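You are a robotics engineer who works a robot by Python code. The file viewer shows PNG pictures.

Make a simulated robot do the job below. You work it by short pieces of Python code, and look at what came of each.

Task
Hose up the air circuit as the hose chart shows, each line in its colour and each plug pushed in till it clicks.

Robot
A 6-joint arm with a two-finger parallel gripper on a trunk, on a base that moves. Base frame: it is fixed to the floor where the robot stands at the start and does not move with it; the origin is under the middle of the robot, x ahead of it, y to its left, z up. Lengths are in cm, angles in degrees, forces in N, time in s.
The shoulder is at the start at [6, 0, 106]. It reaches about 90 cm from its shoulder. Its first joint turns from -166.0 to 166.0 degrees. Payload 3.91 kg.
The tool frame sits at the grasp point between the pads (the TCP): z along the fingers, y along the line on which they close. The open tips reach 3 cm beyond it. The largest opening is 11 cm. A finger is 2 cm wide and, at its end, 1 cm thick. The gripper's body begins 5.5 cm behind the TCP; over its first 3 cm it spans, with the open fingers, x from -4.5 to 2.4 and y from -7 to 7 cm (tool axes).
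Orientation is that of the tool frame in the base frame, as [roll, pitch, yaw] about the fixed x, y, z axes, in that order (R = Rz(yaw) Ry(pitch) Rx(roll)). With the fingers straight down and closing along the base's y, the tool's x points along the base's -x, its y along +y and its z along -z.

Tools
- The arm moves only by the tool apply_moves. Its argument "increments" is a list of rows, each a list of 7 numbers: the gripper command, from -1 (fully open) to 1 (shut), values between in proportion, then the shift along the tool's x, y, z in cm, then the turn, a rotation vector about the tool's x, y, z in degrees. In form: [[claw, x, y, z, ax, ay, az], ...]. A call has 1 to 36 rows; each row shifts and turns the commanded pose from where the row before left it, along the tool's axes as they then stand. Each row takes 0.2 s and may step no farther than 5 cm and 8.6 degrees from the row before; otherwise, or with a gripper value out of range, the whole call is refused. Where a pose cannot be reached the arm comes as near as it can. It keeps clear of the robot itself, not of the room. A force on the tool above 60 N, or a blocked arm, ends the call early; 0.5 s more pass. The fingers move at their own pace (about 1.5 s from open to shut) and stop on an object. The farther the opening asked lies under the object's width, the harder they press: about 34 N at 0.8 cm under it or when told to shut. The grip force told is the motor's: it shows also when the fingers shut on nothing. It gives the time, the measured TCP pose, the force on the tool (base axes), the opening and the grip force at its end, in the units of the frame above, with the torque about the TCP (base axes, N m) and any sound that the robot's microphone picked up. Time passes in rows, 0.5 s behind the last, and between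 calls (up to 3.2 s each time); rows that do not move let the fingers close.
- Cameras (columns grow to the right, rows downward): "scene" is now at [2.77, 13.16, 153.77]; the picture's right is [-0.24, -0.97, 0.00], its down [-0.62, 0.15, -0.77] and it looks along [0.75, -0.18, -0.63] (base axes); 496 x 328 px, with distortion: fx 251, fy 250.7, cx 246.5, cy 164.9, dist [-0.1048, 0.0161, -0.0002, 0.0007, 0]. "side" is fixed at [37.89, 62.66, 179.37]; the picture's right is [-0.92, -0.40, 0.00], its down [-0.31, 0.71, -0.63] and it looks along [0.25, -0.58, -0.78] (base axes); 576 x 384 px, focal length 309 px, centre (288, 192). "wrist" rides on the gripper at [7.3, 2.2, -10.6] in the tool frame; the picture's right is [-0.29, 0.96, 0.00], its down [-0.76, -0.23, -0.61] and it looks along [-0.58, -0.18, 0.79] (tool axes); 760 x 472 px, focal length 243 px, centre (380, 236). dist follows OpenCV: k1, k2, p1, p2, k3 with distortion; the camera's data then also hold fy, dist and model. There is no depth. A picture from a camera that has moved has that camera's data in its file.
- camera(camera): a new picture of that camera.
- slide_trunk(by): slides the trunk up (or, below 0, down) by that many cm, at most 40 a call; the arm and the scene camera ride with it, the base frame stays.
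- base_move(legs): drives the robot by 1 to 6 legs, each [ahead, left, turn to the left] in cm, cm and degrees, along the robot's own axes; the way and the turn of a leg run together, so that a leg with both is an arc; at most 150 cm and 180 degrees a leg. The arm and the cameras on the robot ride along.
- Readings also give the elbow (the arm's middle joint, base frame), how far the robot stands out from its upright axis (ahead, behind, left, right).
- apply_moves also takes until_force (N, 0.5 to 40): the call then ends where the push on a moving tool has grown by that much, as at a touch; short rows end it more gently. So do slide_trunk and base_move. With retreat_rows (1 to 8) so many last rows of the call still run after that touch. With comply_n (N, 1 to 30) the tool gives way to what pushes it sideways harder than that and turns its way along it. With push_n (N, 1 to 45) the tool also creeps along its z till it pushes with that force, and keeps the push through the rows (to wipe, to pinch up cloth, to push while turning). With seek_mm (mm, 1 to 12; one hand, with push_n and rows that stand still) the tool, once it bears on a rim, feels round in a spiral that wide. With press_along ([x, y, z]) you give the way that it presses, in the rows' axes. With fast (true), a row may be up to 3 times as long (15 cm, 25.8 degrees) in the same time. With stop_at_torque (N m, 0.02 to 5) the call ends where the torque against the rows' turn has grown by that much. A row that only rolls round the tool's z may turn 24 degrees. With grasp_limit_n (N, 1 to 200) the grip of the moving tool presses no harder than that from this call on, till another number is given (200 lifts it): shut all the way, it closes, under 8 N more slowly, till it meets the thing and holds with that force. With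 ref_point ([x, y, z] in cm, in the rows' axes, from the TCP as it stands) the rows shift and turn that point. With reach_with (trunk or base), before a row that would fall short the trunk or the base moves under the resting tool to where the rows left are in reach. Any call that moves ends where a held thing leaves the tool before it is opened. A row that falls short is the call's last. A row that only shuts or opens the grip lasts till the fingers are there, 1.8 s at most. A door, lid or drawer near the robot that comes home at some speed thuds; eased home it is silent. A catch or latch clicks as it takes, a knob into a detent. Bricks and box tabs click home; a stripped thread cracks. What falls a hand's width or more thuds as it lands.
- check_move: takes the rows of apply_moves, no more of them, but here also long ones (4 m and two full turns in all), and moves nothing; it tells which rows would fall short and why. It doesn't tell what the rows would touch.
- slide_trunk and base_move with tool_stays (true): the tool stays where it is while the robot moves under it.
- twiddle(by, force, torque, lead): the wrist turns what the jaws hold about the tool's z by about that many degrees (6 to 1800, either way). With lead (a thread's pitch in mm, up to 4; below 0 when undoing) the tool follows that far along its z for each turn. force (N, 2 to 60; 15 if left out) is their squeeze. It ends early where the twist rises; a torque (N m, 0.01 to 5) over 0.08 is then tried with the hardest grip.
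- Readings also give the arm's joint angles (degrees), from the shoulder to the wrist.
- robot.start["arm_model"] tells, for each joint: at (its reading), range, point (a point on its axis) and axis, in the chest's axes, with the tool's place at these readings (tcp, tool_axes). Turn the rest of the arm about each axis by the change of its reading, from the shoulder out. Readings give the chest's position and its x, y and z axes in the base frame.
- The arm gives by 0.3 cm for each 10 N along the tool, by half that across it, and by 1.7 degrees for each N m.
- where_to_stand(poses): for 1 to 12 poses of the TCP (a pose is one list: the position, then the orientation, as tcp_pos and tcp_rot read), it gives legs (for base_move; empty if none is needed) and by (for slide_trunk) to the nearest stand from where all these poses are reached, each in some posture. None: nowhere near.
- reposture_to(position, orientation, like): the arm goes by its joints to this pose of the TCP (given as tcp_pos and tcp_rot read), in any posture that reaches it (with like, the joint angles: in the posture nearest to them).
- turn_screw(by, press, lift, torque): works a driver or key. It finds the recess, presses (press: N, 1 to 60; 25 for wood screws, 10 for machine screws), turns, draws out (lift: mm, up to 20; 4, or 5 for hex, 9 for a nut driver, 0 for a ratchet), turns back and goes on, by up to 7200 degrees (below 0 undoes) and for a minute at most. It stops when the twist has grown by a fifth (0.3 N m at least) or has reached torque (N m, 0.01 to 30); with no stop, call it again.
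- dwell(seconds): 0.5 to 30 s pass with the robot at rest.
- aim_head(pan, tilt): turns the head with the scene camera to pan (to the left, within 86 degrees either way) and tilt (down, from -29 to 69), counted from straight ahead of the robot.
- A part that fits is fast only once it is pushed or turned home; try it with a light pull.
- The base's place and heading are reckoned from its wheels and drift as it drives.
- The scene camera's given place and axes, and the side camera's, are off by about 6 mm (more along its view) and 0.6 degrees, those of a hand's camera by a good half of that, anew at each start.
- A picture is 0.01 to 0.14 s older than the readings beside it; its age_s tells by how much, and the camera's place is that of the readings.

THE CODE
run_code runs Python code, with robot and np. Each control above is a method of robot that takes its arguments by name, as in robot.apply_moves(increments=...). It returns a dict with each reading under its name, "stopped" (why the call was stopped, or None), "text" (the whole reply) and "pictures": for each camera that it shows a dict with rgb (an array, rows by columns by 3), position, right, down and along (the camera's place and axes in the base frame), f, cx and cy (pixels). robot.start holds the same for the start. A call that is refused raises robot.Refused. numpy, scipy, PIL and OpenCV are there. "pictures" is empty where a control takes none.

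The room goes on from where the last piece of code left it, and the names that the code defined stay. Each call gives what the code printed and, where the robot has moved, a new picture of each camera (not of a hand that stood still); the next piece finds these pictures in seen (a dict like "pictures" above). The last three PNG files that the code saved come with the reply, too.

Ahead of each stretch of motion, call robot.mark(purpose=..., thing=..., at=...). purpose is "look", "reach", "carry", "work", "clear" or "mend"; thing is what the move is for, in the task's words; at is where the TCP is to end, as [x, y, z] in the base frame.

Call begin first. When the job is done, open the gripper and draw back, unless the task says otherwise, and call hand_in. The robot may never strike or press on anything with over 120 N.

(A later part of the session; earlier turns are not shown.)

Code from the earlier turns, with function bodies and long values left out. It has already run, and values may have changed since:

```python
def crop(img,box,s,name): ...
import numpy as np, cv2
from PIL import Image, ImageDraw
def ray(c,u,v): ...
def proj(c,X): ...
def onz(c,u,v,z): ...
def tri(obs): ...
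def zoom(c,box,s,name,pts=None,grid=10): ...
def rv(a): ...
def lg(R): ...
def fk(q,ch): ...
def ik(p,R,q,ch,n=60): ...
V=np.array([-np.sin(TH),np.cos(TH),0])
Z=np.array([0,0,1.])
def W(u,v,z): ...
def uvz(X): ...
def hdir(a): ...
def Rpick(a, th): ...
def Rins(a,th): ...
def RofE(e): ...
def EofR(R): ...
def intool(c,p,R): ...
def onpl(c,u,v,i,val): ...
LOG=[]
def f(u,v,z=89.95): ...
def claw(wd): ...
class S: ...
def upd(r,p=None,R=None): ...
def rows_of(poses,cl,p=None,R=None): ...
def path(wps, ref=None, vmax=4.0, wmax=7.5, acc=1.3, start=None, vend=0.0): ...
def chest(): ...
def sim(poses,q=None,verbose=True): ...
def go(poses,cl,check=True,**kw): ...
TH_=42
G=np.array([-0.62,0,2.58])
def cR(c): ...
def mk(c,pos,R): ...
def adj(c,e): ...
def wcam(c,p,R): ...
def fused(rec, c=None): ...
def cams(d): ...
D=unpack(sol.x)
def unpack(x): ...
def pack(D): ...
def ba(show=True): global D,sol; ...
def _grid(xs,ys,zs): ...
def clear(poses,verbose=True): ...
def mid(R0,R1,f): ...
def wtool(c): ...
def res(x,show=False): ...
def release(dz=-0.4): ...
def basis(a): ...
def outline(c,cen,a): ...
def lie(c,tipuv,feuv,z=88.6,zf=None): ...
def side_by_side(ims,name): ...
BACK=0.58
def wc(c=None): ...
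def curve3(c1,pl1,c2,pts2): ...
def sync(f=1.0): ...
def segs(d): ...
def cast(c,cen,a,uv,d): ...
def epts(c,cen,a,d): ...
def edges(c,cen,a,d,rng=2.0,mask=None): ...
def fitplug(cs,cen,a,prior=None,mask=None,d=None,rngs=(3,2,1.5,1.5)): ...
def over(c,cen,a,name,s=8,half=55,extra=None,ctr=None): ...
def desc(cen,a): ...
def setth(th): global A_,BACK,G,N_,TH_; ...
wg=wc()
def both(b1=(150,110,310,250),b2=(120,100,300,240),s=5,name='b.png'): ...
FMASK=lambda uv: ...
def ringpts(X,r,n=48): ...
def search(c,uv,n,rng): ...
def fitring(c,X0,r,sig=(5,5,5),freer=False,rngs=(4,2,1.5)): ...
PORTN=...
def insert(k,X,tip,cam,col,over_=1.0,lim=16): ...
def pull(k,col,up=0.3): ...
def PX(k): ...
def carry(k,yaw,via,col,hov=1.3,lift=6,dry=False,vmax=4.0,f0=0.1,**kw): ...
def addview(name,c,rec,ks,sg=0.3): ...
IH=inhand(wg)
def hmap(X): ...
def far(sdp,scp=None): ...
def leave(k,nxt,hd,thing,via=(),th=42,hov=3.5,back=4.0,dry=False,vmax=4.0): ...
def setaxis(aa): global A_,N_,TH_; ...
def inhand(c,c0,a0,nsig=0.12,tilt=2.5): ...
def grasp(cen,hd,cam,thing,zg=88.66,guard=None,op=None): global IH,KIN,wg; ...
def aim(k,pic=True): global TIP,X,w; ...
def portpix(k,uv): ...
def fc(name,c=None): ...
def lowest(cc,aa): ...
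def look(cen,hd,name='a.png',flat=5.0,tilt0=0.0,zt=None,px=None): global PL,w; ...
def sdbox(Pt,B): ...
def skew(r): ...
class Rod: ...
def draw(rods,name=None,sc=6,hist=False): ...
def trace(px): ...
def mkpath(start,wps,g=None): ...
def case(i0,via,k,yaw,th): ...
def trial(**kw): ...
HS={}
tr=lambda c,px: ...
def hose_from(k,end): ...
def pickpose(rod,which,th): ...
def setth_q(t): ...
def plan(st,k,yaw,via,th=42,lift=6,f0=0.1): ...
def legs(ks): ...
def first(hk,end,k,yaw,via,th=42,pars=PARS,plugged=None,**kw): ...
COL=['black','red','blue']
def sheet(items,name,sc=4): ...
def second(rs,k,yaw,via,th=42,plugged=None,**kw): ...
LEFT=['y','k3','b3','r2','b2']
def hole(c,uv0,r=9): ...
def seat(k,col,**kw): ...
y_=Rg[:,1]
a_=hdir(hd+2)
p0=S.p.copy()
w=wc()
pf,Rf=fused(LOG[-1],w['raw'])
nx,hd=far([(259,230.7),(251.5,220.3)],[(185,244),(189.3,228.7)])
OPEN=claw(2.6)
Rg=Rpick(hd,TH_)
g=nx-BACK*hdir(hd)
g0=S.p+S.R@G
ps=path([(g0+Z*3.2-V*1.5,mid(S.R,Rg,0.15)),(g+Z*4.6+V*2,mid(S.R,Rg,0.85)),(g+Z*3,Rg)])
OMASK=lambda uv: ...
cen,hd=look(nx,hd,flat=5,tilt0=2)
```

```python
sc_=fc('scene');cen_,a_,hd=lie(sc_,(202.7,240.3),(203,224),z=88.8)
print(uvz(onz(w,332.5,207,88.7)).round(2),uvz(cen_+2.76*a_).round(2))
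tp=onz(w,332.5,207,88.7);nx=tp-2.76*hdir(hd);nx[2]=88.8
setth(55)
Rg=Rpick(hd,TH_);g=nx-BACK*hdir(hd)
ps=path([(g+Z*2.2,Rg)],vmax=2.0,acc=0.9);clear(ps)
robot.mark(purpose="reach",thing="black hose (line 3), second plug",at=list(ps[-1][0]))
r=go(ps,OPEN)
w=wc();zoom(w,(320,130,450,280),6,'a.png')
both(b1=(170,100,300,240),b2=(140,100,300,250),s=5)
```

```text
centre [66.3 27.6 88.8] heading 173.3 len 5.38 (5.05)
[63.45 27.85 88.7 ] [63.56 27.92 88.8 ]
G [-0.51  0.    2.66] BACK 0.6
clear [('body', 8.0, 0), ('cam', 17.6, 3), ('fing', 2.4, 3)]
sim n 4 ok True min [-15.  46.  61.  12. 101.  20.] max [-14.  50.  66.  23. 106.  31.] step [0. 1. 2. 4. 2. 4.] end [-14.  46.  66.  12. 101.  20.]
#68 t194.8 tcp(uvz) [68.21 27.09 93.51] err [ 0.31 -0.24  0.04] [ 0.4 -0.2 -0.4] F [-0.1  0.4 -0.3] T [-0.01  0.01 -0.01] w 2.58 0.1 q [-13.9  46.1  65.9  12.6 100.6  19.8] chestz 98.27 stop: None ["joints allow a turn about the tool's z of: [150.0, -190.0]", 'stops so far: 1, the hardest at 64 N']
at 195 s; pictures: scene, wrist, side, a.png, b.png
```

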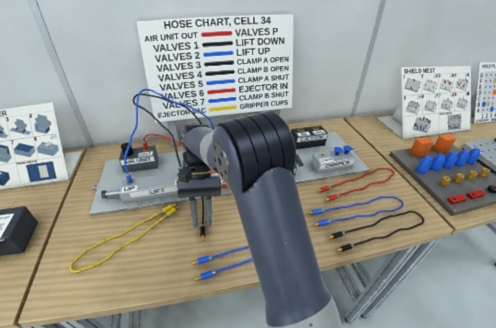

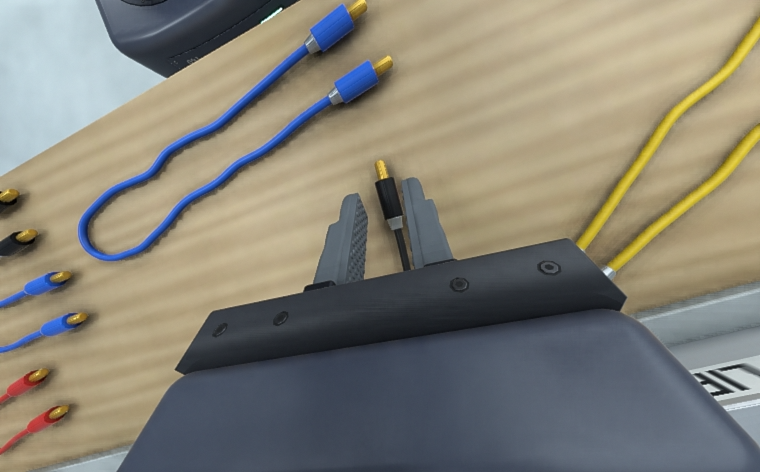

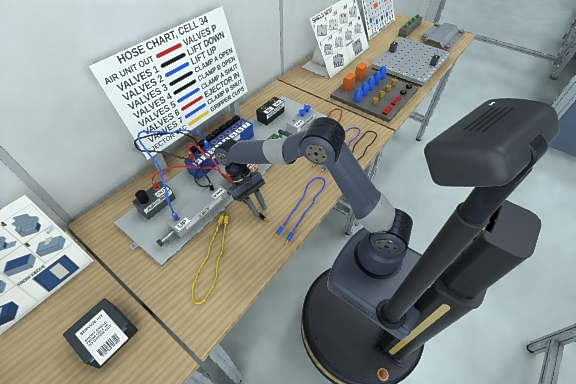

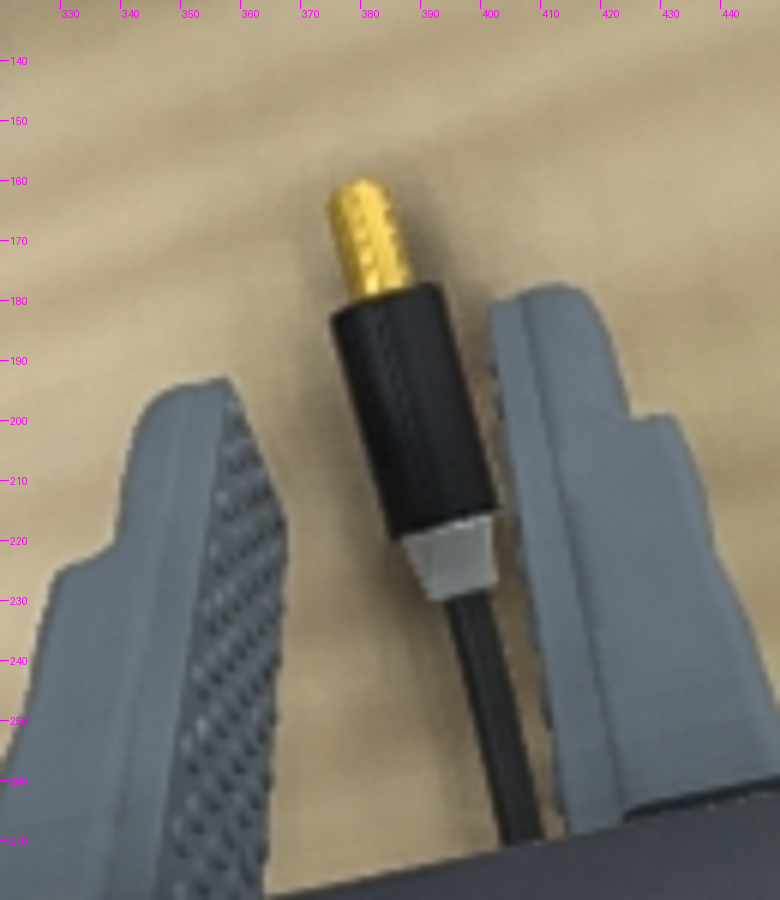

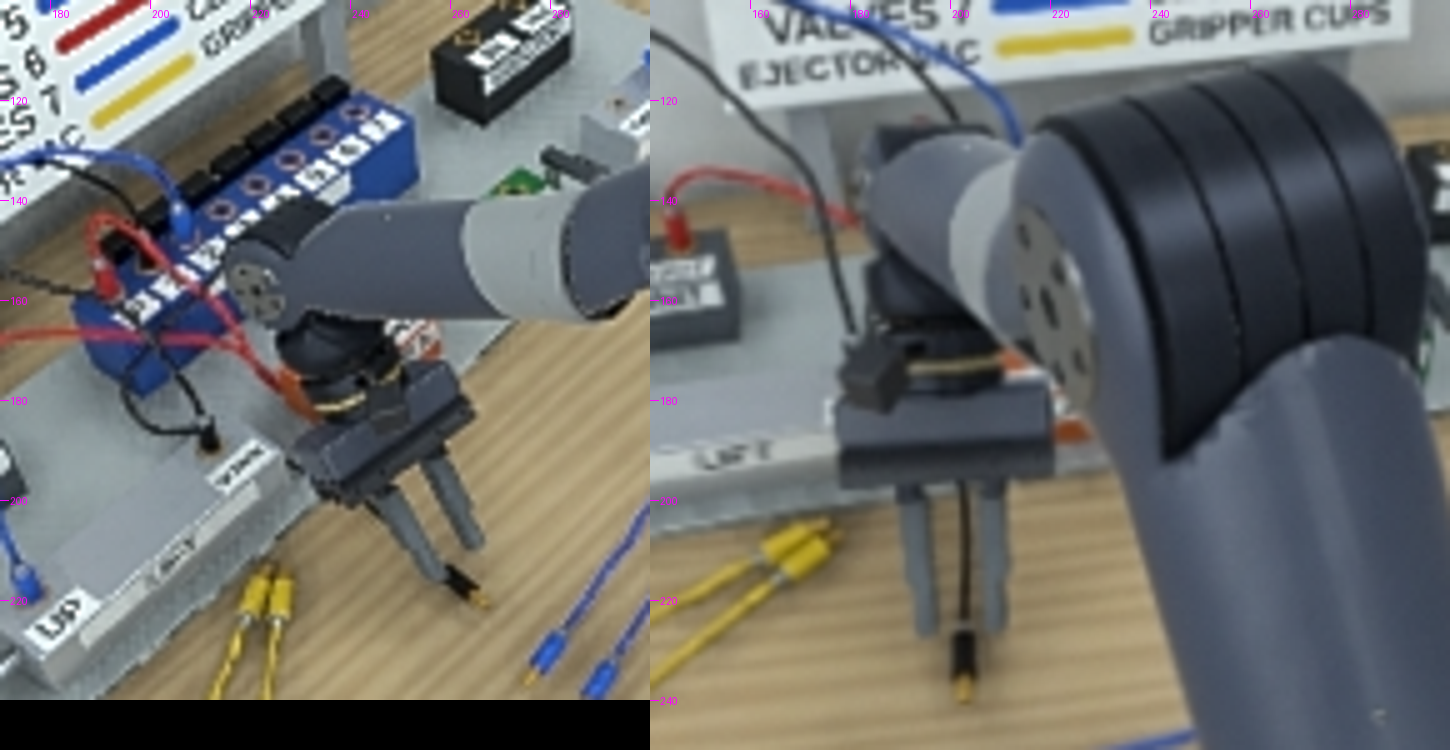

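```python
import inspect,os
print(uvz(nx),hd,TH_)
cen,hd=look(nx,hd,flat=3,px=[(380.3,160.5),(397.3,229.3)])
Image.fromarray(w['rgb']).save('b.png')
sd=fc('side');sc=fc('scene')
side_by_side([Image.fromarray(sd['rgb']).resize((1152,768),Image.LANCZOS),Image.fromarray(sc['rgb']).resize((992,656),Image.LANCZOS)],'c.png')
```

```text
[66.1935193  27.53199982 88.8       ] 173.3482192798218 55
centre [66.28 27.48 88.78] heading 175.3 tilt(tip down) -0.1 rms 0.38 n 94
 free: centre [66.28 27.48 88.79] heading 175.3 tilt(tip down) -0.0 rms 0.39
at 195 s; pictures: a.png, b.png
```

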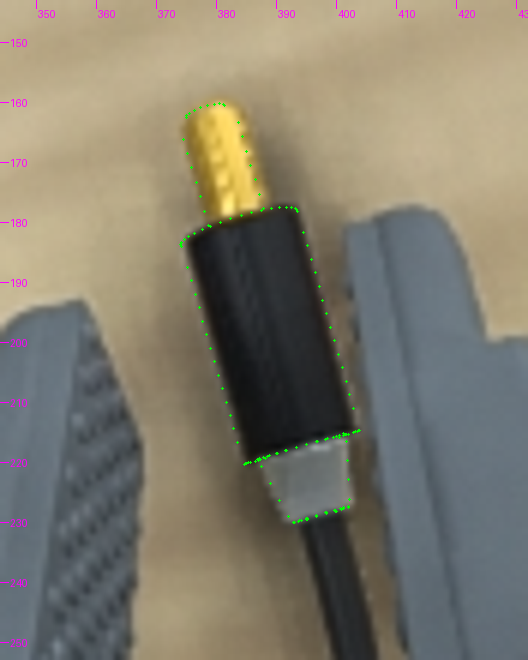

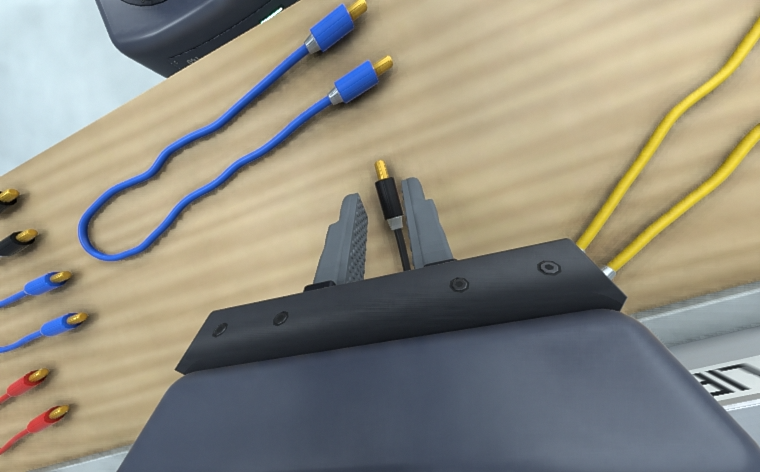

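View /workdir/runs/start0/c.png

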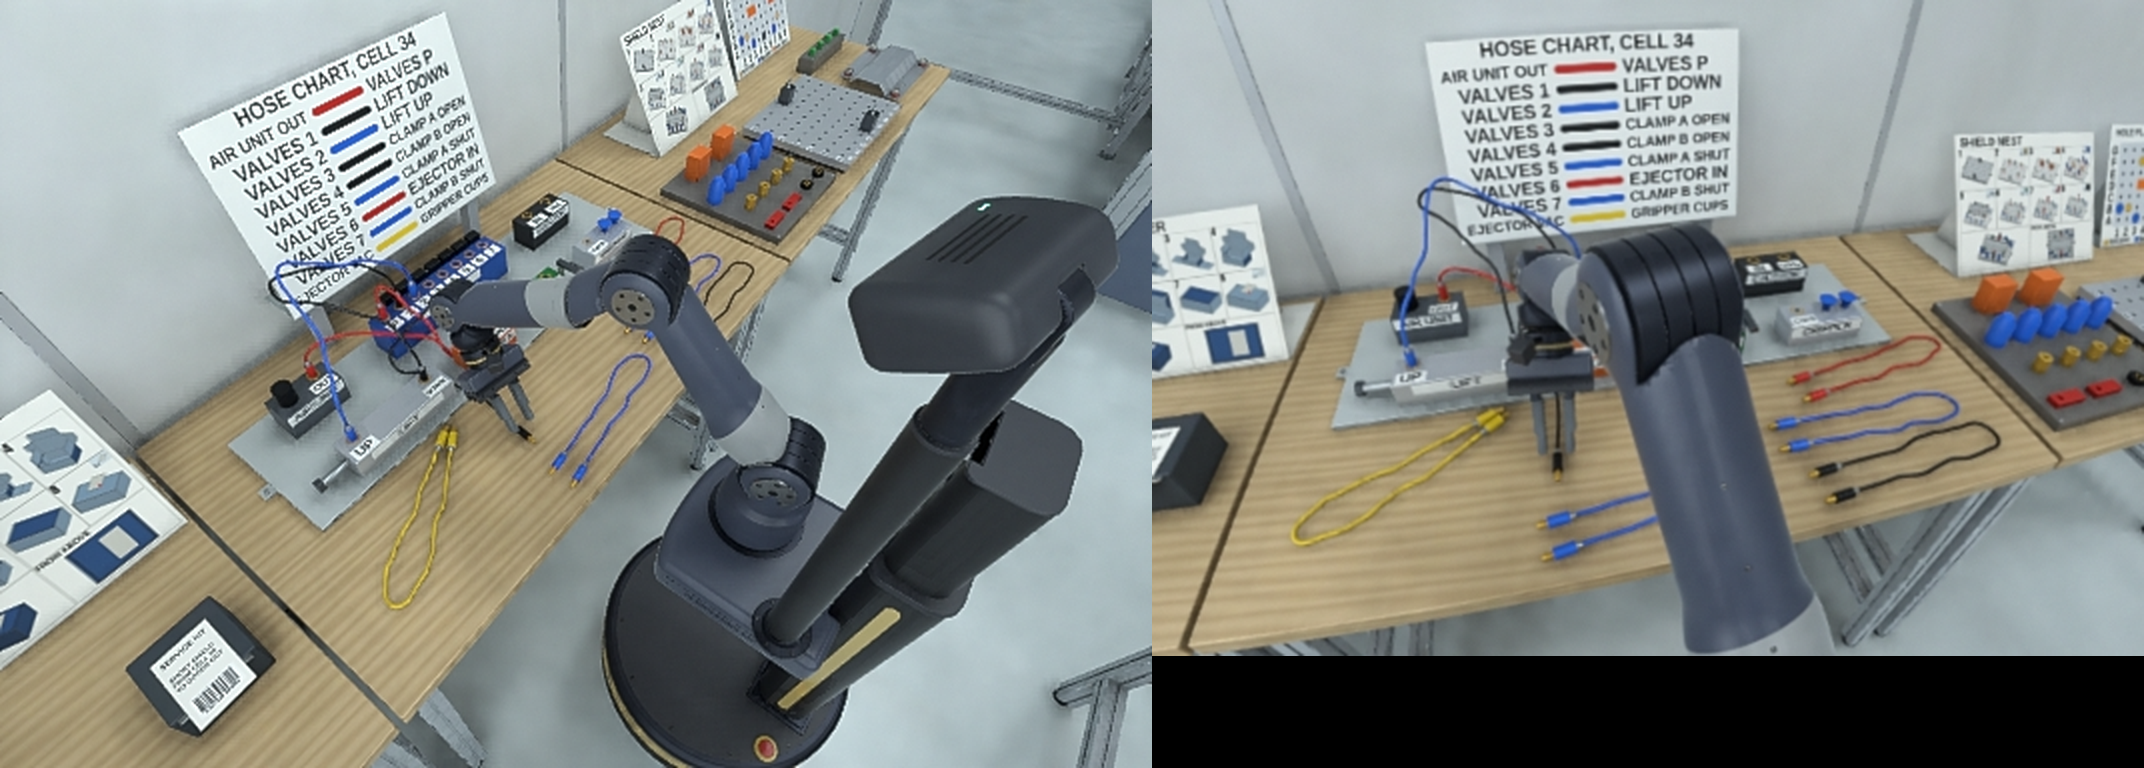

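```python
for th in (46,50):
    setth(th)
    Rg=Rpick(hd,th);g=cen-BACK*hdir(hd);g[2]=88.66
    h=(S.p+S.R@G)[2]-g[2]
    ps=path([(g+Z*h*0.45,Rg),(g,Rg)],vmax=2.0,acc=0.9,wmax=6);clear(ps);ok,Qs=sim(ps)
    st=ps[-1]
    for yaw,via in ((-15,[((72,34,107),.6),((84,22,110),.95),((97,16,106),1)]),(28,[((70,28,107),.6),((76,8,110),.95),((94,10,106),1)])):
        Ri=Rins(yaw,th);end=PX('V3')+Z*(3.0)
        wps=[(g+Z*6,mid(Rg,Ri,0.15))]+[(W(*p),mid(Rg,Ri,f)) for p,f in via]+[(end+Z*1.3,Ri)]
        p2=path(wps,start=st);print(th,yaw,len(p2));clear(p2[2:]);sim(p2,q=Qs[-1])
        clear([(p2[-1][0]-Z*3.6,Ri)])
print(D['port'])
```

```text
G [-0.59  0.    2.61] BACK 0.59
clear [('body', 4.8, 4), ('cam', 14.7, 4), ('fing', 0.0, 4)]
sim n 5 ok True min [-14.  46.  61.  13. 101.  18.] max [-14.  54.  66.  14. 109.  20.] step [0. 3. 3. 1. 4. 1.] end [-14.  54.  61.  14. 108.  18.]
46 -15 21
clear [('body', 11.4, 18), ('cam', 8.3, 18), ('fing', 2.9, 18)]
sim n 21 ok True min [-30.  20.  53. -28.  39.  18.] max [ -7.  54.  75.  14. 108.  45.] step [4. 6. 5. 5. 8. 4.] end [ -7.  47.  53. -26.  39.  37.]
clear [('body', 7.8, 0), ('cam', 4.7, 0), ('fing', -0.7, 0)]
46 28 24
clear [('body', 9.7, 21), ('cam', 6.6, 21), ('fing', 2.9, 21)]
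sim n 24 ok True min [-17.   7.  50.   6.  45. -59.] max [ 18.  54.  89.  38. 108.  18.] step [ 7.  6.  7.  7.  7. 12.] end [  5.  49.  50.  33.  45. -49.]
clear [('body', 6.1, 0), ('cam', 3.0, 0), ('fing', -0.7, 0)]
G [-0.56  0.    2.63] BACK 0.6
clear [('body', 5.5, 3), ('cam', 15.1, 3), ('fing', 0.0, 3)]
sim n 4 ok True min [-14.  46.  63.  12. 101.  18.] max [-14.  51.  66.  13. 105.  20.] step [1. 3. 2. 0. 3. 1.] end [-14.  51.  63.  13. 103.  18.]
50 -15 21
clear [('body', 11.1, 18), ('cam', 7.2, 18), ('fing', 2.9, 18)]
sim n 21 ok True min [-31.  19.  57. -33.  33.  18.] max [ -8.  51.  78.  13. 103.  50.] step [4. 6. 5. 5. 8. 4.] end [ -8.  46.  57. -33.  33.  44.]
clear [('body', 7.5, 0), ('cam', 3.6, 0), ('fing', -0.7, 0)]
50 28 24
clear [('body', 9.3, 21), ('cam', 5.5, 21), ('fing', 2.9, 21)]
sim n 24 ok True min [-17.   5.  54.   6.  40. -65.] max [ 20.  51.  92.  44. 103.  18.] step [ 7.  6.  7.  8.  7. 13.] end [  6.  48.  54.  40.  40. -56.]
clear [('body', 5.7, 0), ('cam', 1.9, 0), ('fing', -0.7, 0)]
{'OUT': array([100.59693194,  43.60688904,  95.0121928 ]), 'P': array([100.57633689,  26.85970603,  95.98966505]), 'V1': array([100.55858217,  23.0522225 ,  95.98897437]), 'V2': array([100.54111502,  19.24499903,  95.98810147]), 'V3': array([100.52432557,  15.43841142,  95.9870088 ]), 'V4': array([100.50876197,  11.63322768,  95.9855382 ]), 'V5': array([100.49453159,   7.82965369,  95.98366442]), 'V6': array([100.4810329 ,   4.02699774,  95.98171822]), 'V7': array([100.46733226,   0.22432822,  95.98007856]), 'IN': array([100.52878139, -14.30083003,  95.12240143]), 'VAC': array([100.61262627, -20.86241201,  94.98966082]), 'UP': array([85.64238807, 47.67306048, 93.55361503]), 'DOWN': array([85.53014835, 31.65269682, 93.58489092]), 'AS': array([85.54183615, 20.44271593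, 93.55976208]), 'AO': array([85.47184116, 14.8458604 , 93.54878135]), 'BS': array([85.45709556,  3.47100168, 93.56520773]), 'BO': array([85.42968012, -2.2266241 , 93.55785153]), 'CUPS': array([ 85.19331135, -16.28050697,  93.75787999])}
at 195 s; pictures: none, as the robot has not moved
```

```python
setth(46)
r=grasp(cen,hd,w,"black hose (line 3), second plug")
over(wtool(wg),IH[0],IH[1],'a.png',s=6,half=65,ctr=(380,178))
print(r['text'])
```

```text
G [-0.59  0.    2.61] BACK 0.59
clear [('body', 4.8, 4), ('cam', 14.7, 4), ('fing', 0.0, 4)]
sim n 7 ok True min [-14.  46.  61.  13. 101.  18.] max [-14.  53.  66.  14. 109.  20.] step [1. 3. 3. 1. 4. 1.] end [-14.  53.  61.  14. 108.  18.]
#69 t196.8 tcp(uvz) [68.3  27.39 90.95] err [ 0.25 -0.09  0.01] [ 0.3  0.  -0.2] F [1.3 1.4 2.7] T [ 0.07  0.1  -0.04] w 1.35 34.0 q [-13.9  53.9  60.2  13.8 107.9  18. ] chestz 98.28 stop: None ['mean force: [0.54, 0.28, 1.28]', "joints allow a turn about the tool's z of: [150.0, -190.0]", 'stops so far: 1, the hardest at 64 N']
G [66.97 27.5  88.68]
by kinematics: s 0.68 n 0.11 angle 45.9
in hand: centre s 0.74 n 0.08 | tip s 3.50 n 0.09 y -0.06 | angle 46.1 yaw -1.6 rms 0.36
clock: 196.8
tcp_pos: [72.86, 10.31, 90.95]
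tcp_rot: [179.9, -44.2, 161.6]
wrist_force: [1.6, 1.1, 2.7]
mean force: [0.54, 0.28, 1.28]
torque: [0.09, 0.08, -0.04]
gripper_width: 1.35
gripper_force: 34.0
joint angles: [-13.9, 53.9, 0.0, 60.2, 13.8, 107.9, 18.0]
elbow: [57.05, 5.49, 122.22]
joints allow a turn about the tool's z of: [150.0, -190.0]
trunk travel left (down, up): [-42.3, 16.7]
robot x, y, heading: [23.58, 6.61, -13.8]
stands out: [67.4, 29.6, 29.6, 29.6]
chest position: [23.63, 6.76, 98.28]
chest axes: [[0.9723, -0.2337, -0.001], [0.2337, 0.9723, -0.0008], [0.0012, 0.0006, 1.0]]
head pan, tilt: [-13.8, 39.4]
stops so far: 1, the hardest at 64 N
at 197 s; pictures: scene, wrist, side, a.png
```

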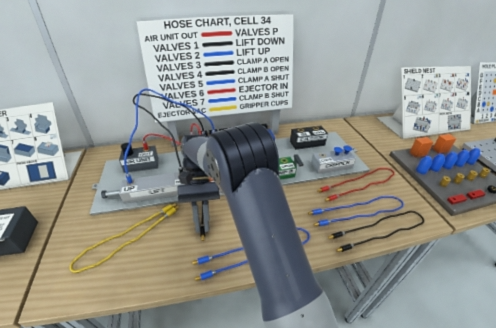

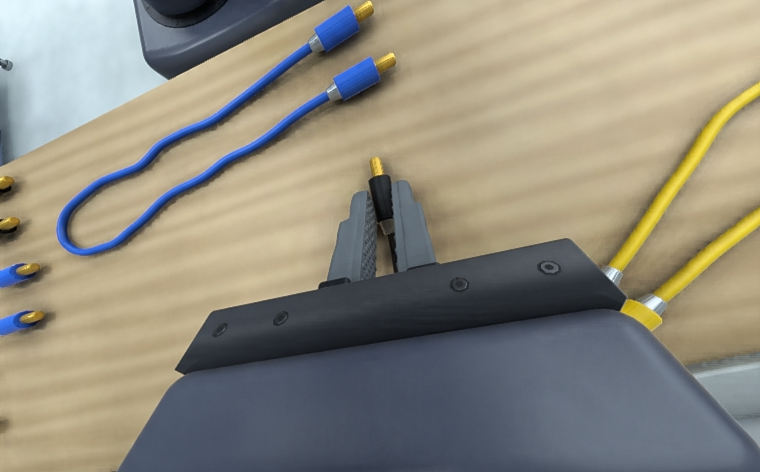

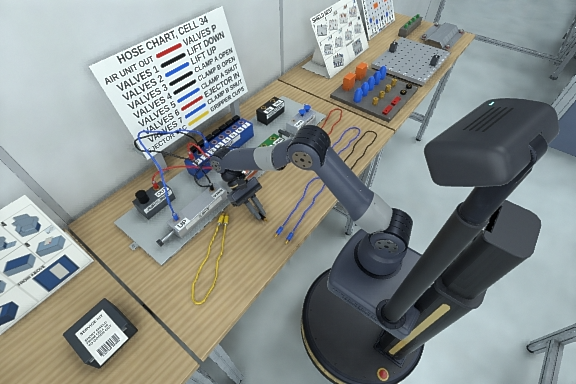

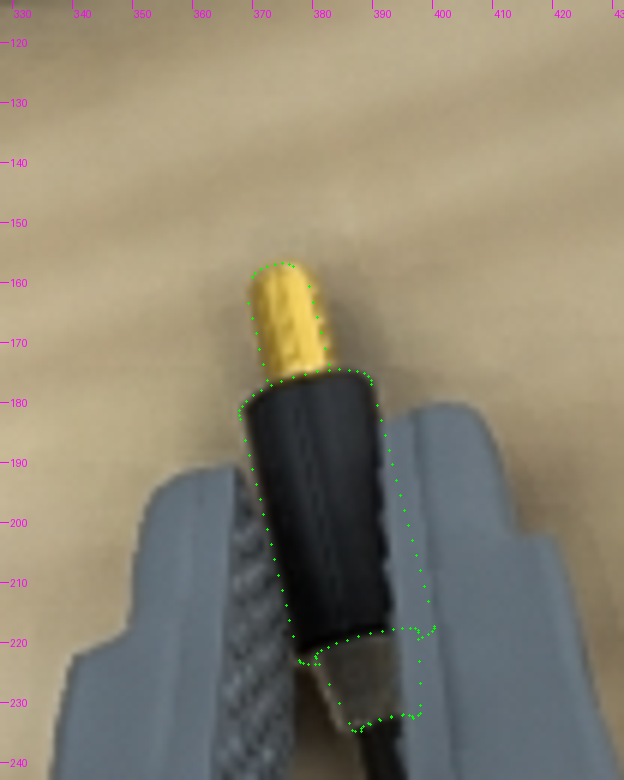

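```python
Ri=Rins(-15,TH_);g0=S.p+S.R@G;R0=S.R.copy()
ps=path([(g0+Z*6+W(1,1,0)-W(0,0,0),mid(R0,Ri,0.15)),(W(73,32,106),mid(R0,Ri,.6)),(W(79,27,109.5),mid(R0,Ri,.85))]);clear(ps[2:])
robot.mark(purpose="carry",thing="black hose plug to VALVES 3",at=list(ps[-1][0]))
r=go(ps,1.0)
both()
```

```text
clear [('body', 11.5, 0), ('cam', 20.2, 0), ('fing', 5.1, 0)]
sim n 14 ok True min [-28.  20.  60. -23.  63.  18.] max [-14.  54.  73.  14. 108.  44.] step [2. 5. 2. 5. 5. 3.] end [-25.  20.  73. -23.  63.  44.]
#70 t200.0 tcp(uvz) [ 77.31  27.36 111.31] err [ 0.15 -0.13 -0.07] [ 0.3 -0.1 -0.1] F [0.6 0.2 0.2] T [-0.01  0.04 -0.03] w 1.35 34.0 q [-24.2  20.5  72.4 -22.6  62.8  44. ] chestz 98.27 stop: None ["joints allow a turn about the tool's z of: [120.0, -210.0]", 'stops so far: 1, the hardest at 64 N']
at 200 s; pictures: scene, wrist, side, b.png
```

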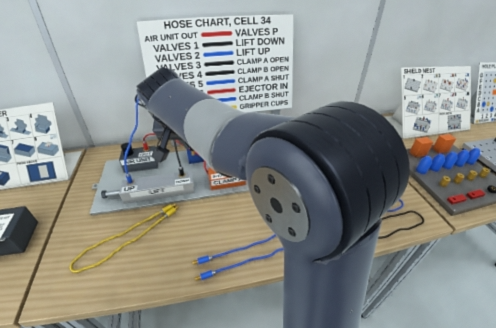

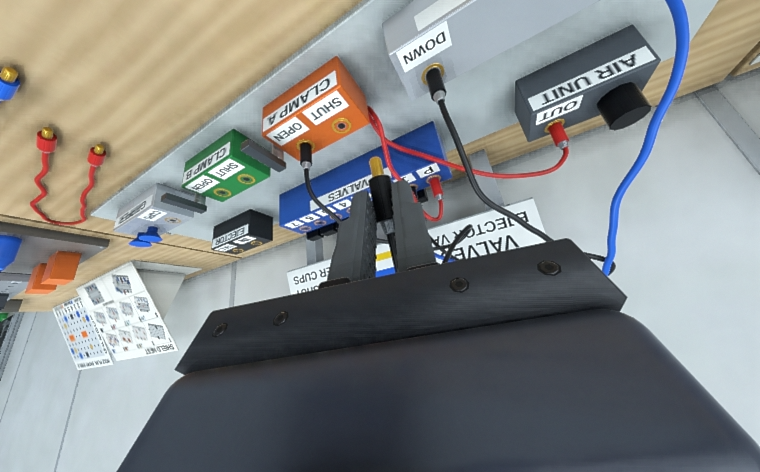

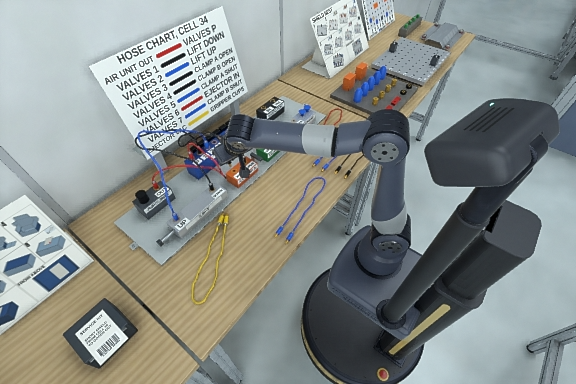

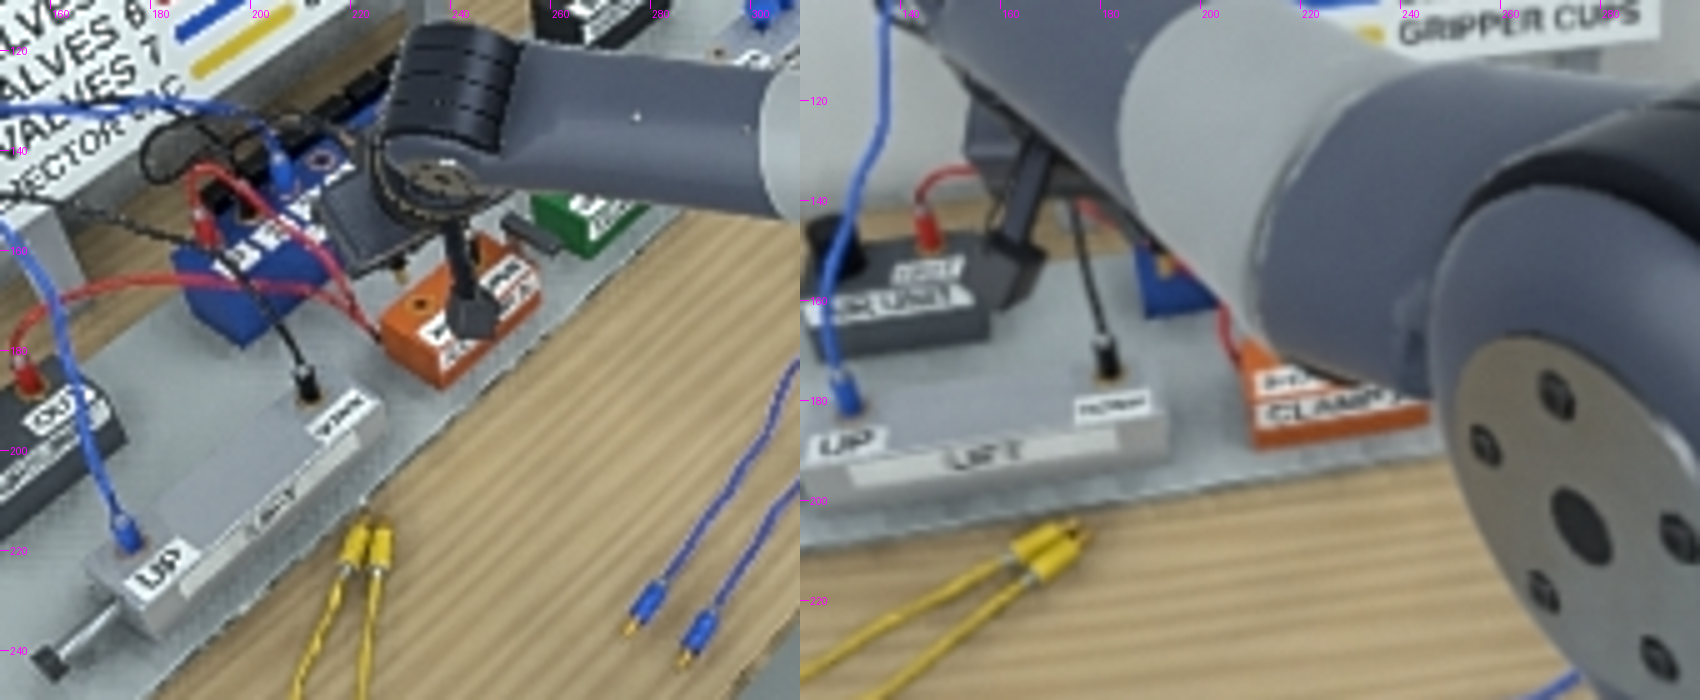

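```python
def carry2(k,yaw,via,col,hov=1.3,dry=False,vmax=4.0,**kw):
    Ri=Rins(yaw,TH_)
    end=PX(k)+Z*hov-Ri@(IH[2]-G)
    wps=[(p,mid(S.R,Ri,f)) for p,f in via]+[(end,Ri)]
    ps=path(wps,vmax=vmax);clear(ps);ok,_=sim(ps)
    if dry: return ps
    robot.mark(purpose="carry",thing="%s hose plug to %s"%(col,PORTN[k]),at=list(ps[-1][0]))
    r=go(ps,1.0,**kw)
    aim(k); return r
r=carry2('V3',-15,[(W(89,20,109),.8),(W(97.5,16,105.5),1)],'black')
```

```text
clear [('body', 11.9, 9), ('cam', 8.8, 9), ('fing', 3.4, 9)]
sim n 10 ok True min [-24.  20.  52. -27.  39.  36.] max [ -7.  47.  73. -23.  63.  44.] step [3. 5. 5. 2. 5. 2.] end [ -7.  47.  52. -26.  39.  37.]
sim n 10 ok True min [-24.  20.  52. -27.  39.  36.] max [ -7.  47.  73. -23.  63.  44.] step [3. 5. 5. 2. 5. 2.] end [ -7.  47.  52. -26.  39.  37.]
#71 t202.5 tcp(uvz) [ 98.46  15.72 102.12] err [ 0.06 -0.35 -0.05] [ 0.4 -0.2 -0.2] F [-0.4  1.  -0.7] T [0.01 0.   0.  ] w 1.34 34.3 q [ -7.   47.5  52.3 -25.4  38.9  36.5] chestz 98.33 stop: None ["joints allow a turn about the tool's z of: [130.0, -210.0]", 'stops so far: 1, the hardest at 64 N']
in hand: centre s 0.73 n 0.12 | tip s 3.49 n 0.17 y -0.06 | angle 47.1 yaw -0.6 rms 0.31
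port [100.52  15.36  96.01] vs map [-0.   -0.08  0.02] r 1.158 n 48 tip [100.61  15.11  97.27] G [100.71  15.03 100.76]
at 203 s; pictures: scene, wrist, side, a.png
```

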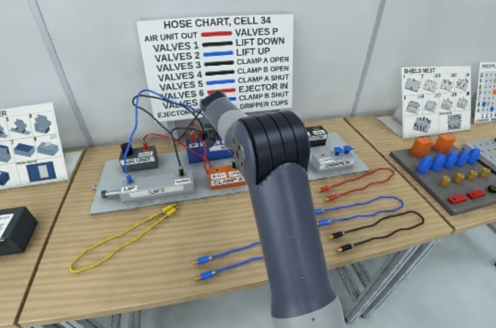

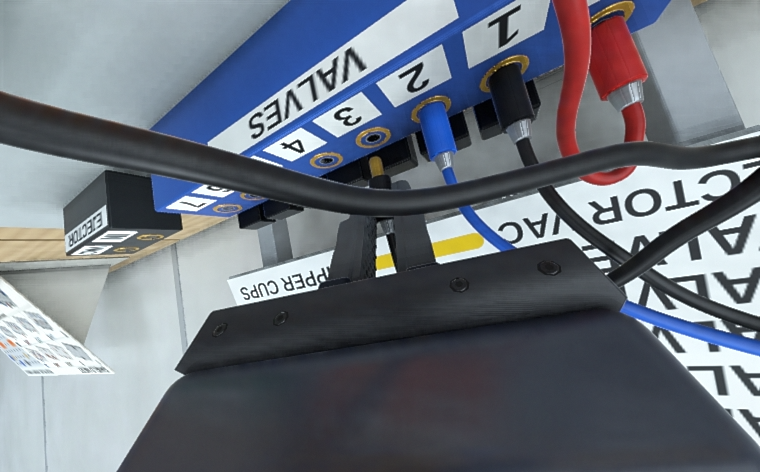

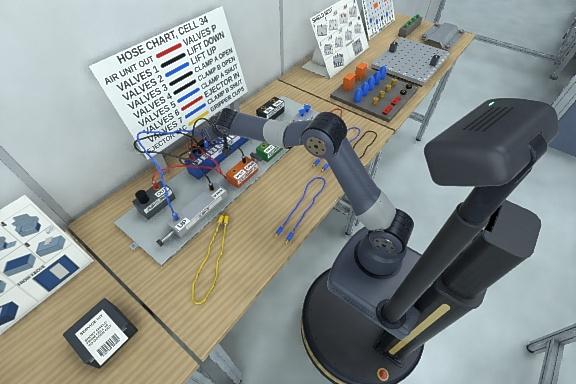

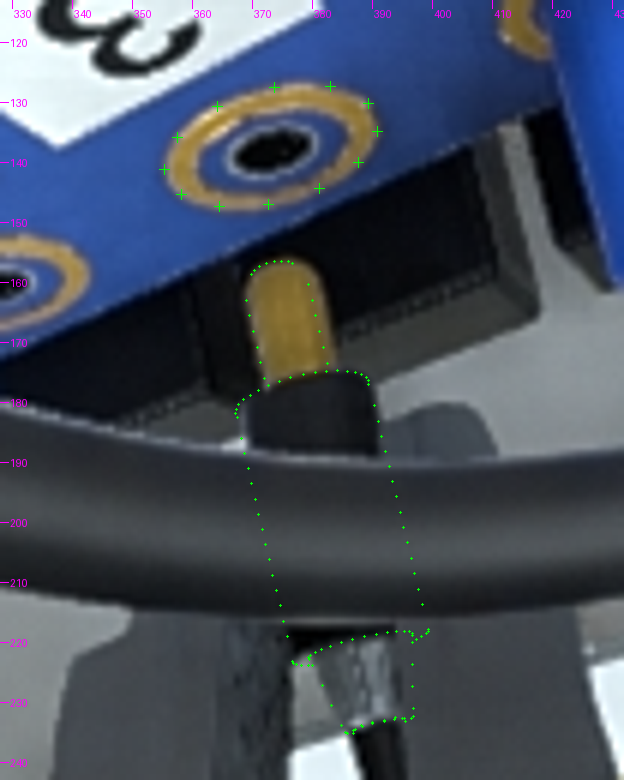

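```python
r=seat('V3','black',over_=0.9)
print(r['text'])
```

```text
shift [-0.24  0.29  0.  ] height 1.26
sim n 13 ok True min [ -8.  48.  52. -29.  35.  36.] max [ -7.  49.  56. -25.  39.  41.] step [0. 0. 1. 1. 1. 1.] end [ -8.  49.  56. -29.  35.  41.]
#72 t205.6 tcp(uvz) [98.36 16.08 99.5 ] err [ 0.2  -0.28  0.89] [ 0.  -0.9 -0.3] F [-2.6 -1.4 14.4] T [-0.16 -0.09 -0.06] w 1.34 33.9 q [ -7.5  48.6  55.6 -29.3  34.9  41.1] chestz 98.29 stop: None ["joints allow a turn about the tool's z of: [130.0, -210.0]", 'heard: snap', 'stops so far: 1, the hardest at 64 N']
short of seat by 0.02
#73 t206.6 tcp(uvz) [98.33 15.92 99.47] err [ 0.17 -0.43 -0.39] [ 0.2  0.  -0.4] F [-0.3 -2.3 -5.3] T [-0.04  0.07 -0.01] w 1.34 33.4 q [ -7.4  48.5  54.9 -27.9  36.3  39.7] chestz 98.31 stop: None ["joints allow a turn about the tool's z of: [130.0, -210.0]", 'stops so far: 1, the hardest at 64 N']
rose by -0.03
clock: 206.6
tcp_pos: [99.29, -7.99, 99.47]
tcp_rot: [179.7, 45.9, 150.6]
wrist_force: [-0.8, -2.2, -5.3]
torque: [-0.02, 0.08, -0.01]
gripper_width: 1.34
gripper_force: 33.4
joint angles: [-7.4, 48.5, 0.0, 54.9, -27.9, 36.3, 39.7]
elbow: [54.33, 2.67, 124.6]
joints allow a turn about the tool's z of: [130.0, -210.0]
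trunk travel left (down, up): [-42.3, 16.7]
robot x, y, heading: [23.58, 6.6, -13.8]
stands out: [80.3, 29.6, 29.6, 29.6]
chest position: [23.61, 6.71, 98.31]
chest axes: [[0.9723, -0.2338, -0.0015], [0.2338, 0.9723, -0.0004], [0.0015, 0.0001, 1.0]]
head pan, tilt: [-13.8, 39.4]
stops so far: 1, the hardest at 64 N
at 207 s; pictures: scene, wrist, side, a.png
```

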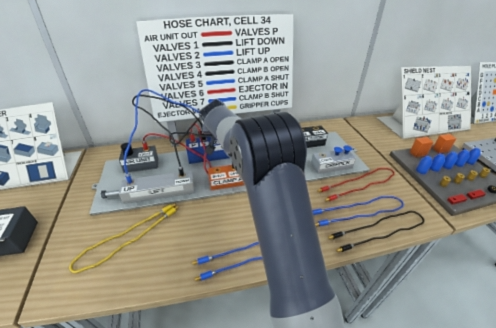

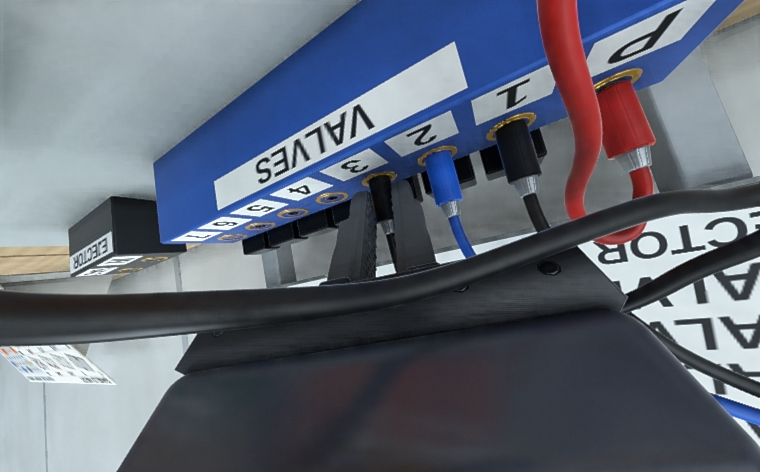

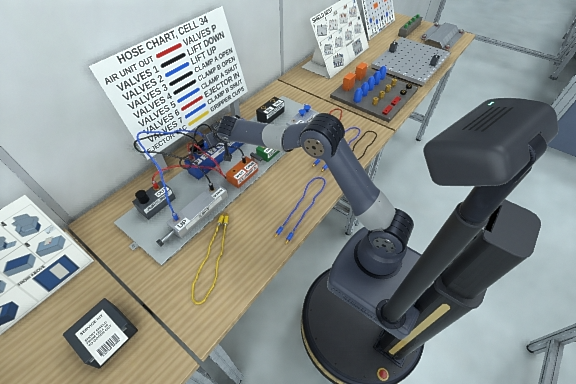

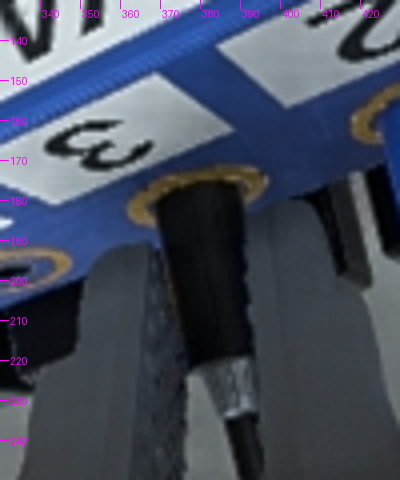

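```python
import time
def sheet2(items,name,sc=4,ncol=4):
    ims=[draw([(r,c) for r,c in zip(rs,COL)]+[(HS[k],{'b':'deepskyblue','r':'pink','y':'gold','k':'gray'}[k[0]]) for k in LEFT],None,sc=sc,hist=False) for rs in items]
    for im,rs in zip(ims,items):
        d=ImageDraw.Draw(im)
        for r in rs:
            for h in r.hist:
                for u,v,z in h[h[:,2]<89.3]: d.point(((72-v)*sc,(112-u)*sc),fill='darkorange')
            d.line([((72-h[-1,1])*sc,(112-h[-1,0])*sc) for h in r.hist],fill='orange')
    W_=min(ncol,len(ims));H_=(len(ims)+W_-1)//W_;o=Image.new('RGB',(ims[0].width*W_,ims[0].height*H_),'white')
    for i,im in enumerate(ims): o.paste(im,((i%W_)*im.width,(i//W_)*im.height))
    o.save(name)
t0=time.time();items=[]
for end,yaw,via in [('a',0,[((58,-2,104),.5),((72,2,106),.9)]),('b',0,[((55,-2,104),.5),((72,2,106),.9)]),
                    ('a',-25,[((58,6,104),.5),((72,10,108),.9)]),('b',-25,[((55,6,104),.5),((72,10,108),.9)]),
                    ('a',0,[((58,-6,112),.6),((72,0,118),1)]),('b',0,[((55,-6,112),.6),((72,0,118),1)]),
                    ('a',25,[((58,6,104),.5),((72,10,108),.9)]),('b',25,[((55,6,104),.5),((72,10,108),.9)])]:
    items.append(first('k3',end,'BO',yaw,via))
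sheet2(items,'a.png');print(time.time()-t0)
```

```text
k3 a BO 0 [[49.1, -3.9, 88.7, 162.1, 6.8], [63.9, -5.6, 89.2, 145.1, 16.5], [61.5, -5.0, 89.0, 146.6, 10.1]] min u 45.9
k3 b BO 0 [[75.6, -0.9, 88.9, 144.4, 2.1], [78.1, -3.9, 89.1, 151.0, 13.6], [75.3, -1.9, 88.8, 146.9, 1.7]] min u 51.1
k3 a BO -25 [[45.8, -1.5, 87.0, 161.9, 22.0], [48.8, -1.4, 88.3, 158.6, 25.8], [46.7, -1.6, 87.3, 159.4, 23.5]] min u 43.2
k3 b BO -25 [[71.6, 7.4, 89.4, 133.9, 20.9], [73.3, 3.5, 89.6, 142.8, 25.7], [79.1, 7.4, 89.9, 101.8, 33.0]] min u 51.2
k3 a BO 0 [[66.4, -6.0, 89.2, 146.4, 17.9], [68.2, -8.6, 89.5, 155.6, 24.5], [64.1, -7.2, 89.2, 151.2, 16.6]] min u 48.5
k3 b BO 0 [[75.5, 0.1, 90.9, 153.9, 24.6], [78.1, -6.5, 89.1, 164.1, 15.4], [77.1, -4.8, 89.1, 157.3, 12.1]] min u 51.0
k3 a BO 25 [[46.6, -2.8, 87.7, 162.2, 14.5], [48.9, -3.7, 88.6, 157.5, 11.4], [49.0, -3.2, 88.6, 157.2, 7.7]] min u 43.6
k3 b BO 25 [[73.2, 13.6, 89.0, 157.6, 7.5], [75.2, 3.3, 89.1, -152.8, 12.1], [74.9, 9.3, 89.2, 166.7, 18.5]] min u 50.9
92.34379172325134
at 207 s; pictures: a.png
```

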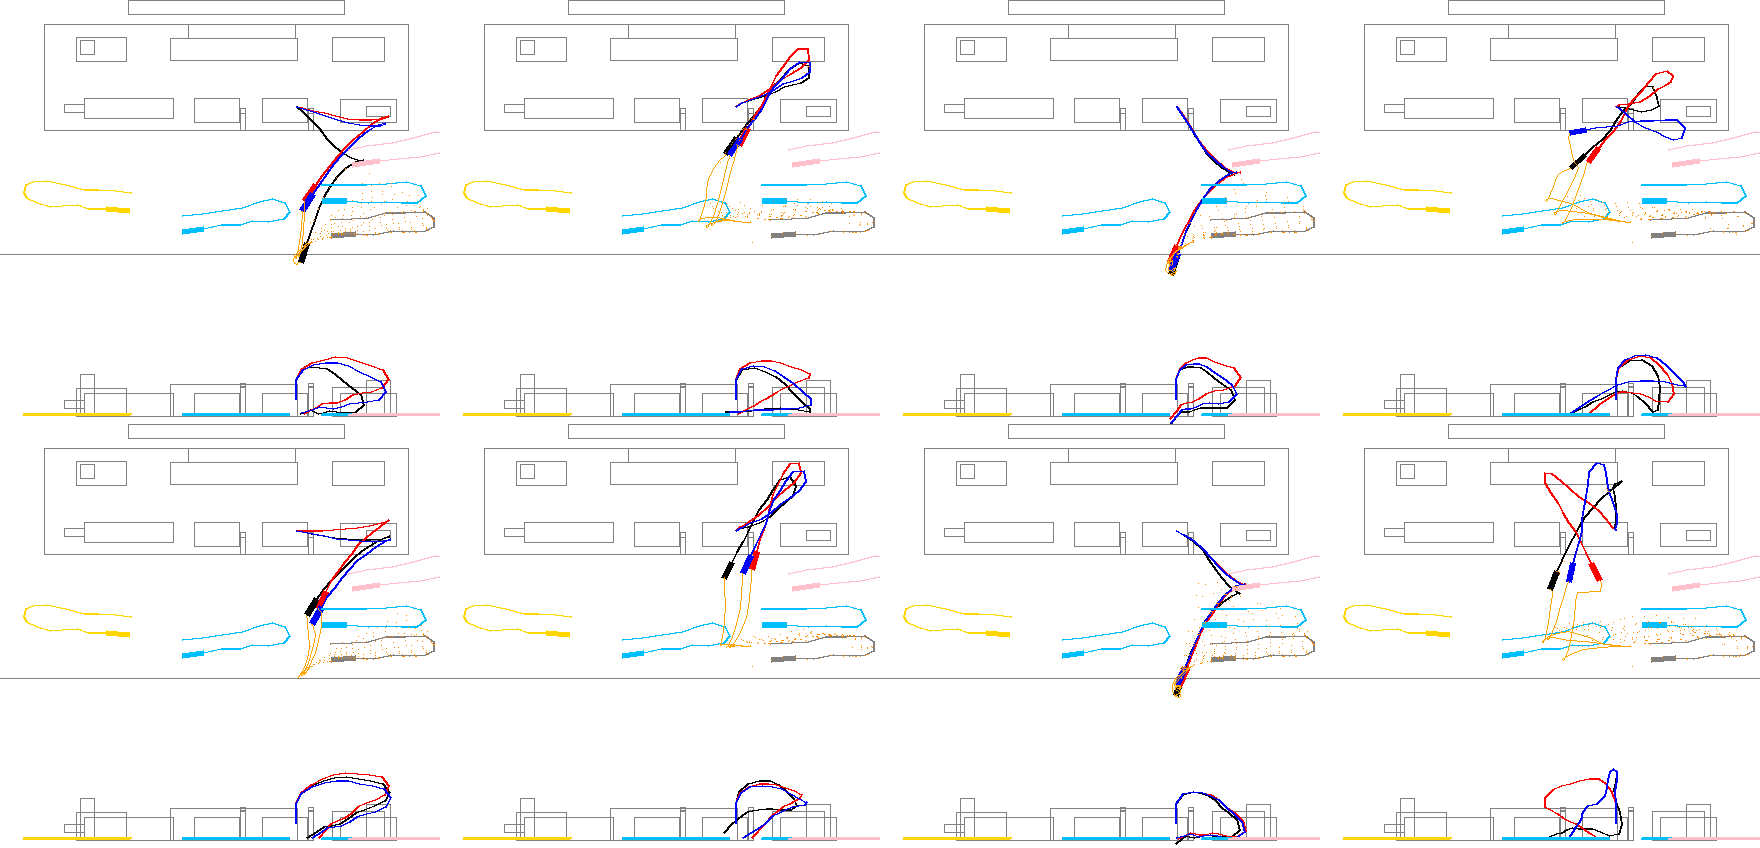

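```python
t0=time.time();items=[];cases=[('a',-25,[((58,-6,112),.6),((72,2,118),1)]),('a',-45,[((58,-6,112),.6),((72,2,118),1)]),
   ('a',-45,[((62,-6,106),.5),((76,2,112),1)]),('a',-45,[((66,-4,100),.4),((78,2,106),.9)]),
   ('a',-35,[((62,-6,110),.6),((80,0,114),1)]),('a',-35,[((68,-6,104),.5),((82,0,108),1)]),
   ('a',-60,[((62,-6,110),.6),((80,0,114),1)]),('b',-50,[((60,-6,110),.6),((78,0,114),1)])]
for end,yaw,via in cases: items.append(first('k3',end,'BO',yaw,via))
sheet2(items,'a.png');print(time.time()-t0)
```

```text
k3 a BO -25 [[62.9, -3.8, 88.9, 146.3, 4.3], [66.0, -7.0, 89.2, 151.6, 17.9], [61.8, -5.6, 89.1, 148.5, 12.8]] min u 48.7
k3 a BO -45 [[61.0, -2.7, 88.9, 145.4, 3.6], [65.4, -6.3, 89.2, 150.6, 16.9], [60.8, -4.6, 89.0, 148.2, 8.7]] min u 48.8
k3 a BO -45 [[59.9, -3.5, 88.9, 149.2, 3.9], [62.0, -5.5, 89.2, 149.0, 16.4], [58.5, -4.6, 89.0, 149.9, 7.4]] min u 48.8
k3 a BO -45 [[59.3, -5.1, 88.9, 153.4, 3.3], [63.4, -5.9, 89.2, 149.3, 16.4], [59.8, -5.8, 89.0, 152.1, 8.7]] min u 48.9
k3 a BO -35 [[63.5, -5.1, 89.1, 147.5, 12.0], [66.9, -7.8, 89.2, 154.6, 18.7], [62.7, -6.6, 89.1, 151.2, 14.9]] min u 48.9
k3 a BO -35 [[61.5, -6.4, 89.0, 152.8, 10.3], [64.4, -8.1, 89.2, 156.1, 17.2], [61.0, -7.5, 89.1, 154.3, 14.3]] min u 49.6
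k3 a BO -60 [[60.6, -3.8, 88.9, 149.0, 3.4], [66.0, -6.6, 89.2, 151.8, 16.7], [61.3, -5.3, 89.0, 150.5, 10.8]] min u 48.9
k3 b BO -50 [[72.5, -1.8, 89.1, 141.3, 13.4], [70.1, -6.3, 89.1, 145.6, 16.0], [69.1, -4.4, 89.1, 143.5, 14.5]] min u 51.3
70.73990321159363
at 207 s; pictures: a.png
```

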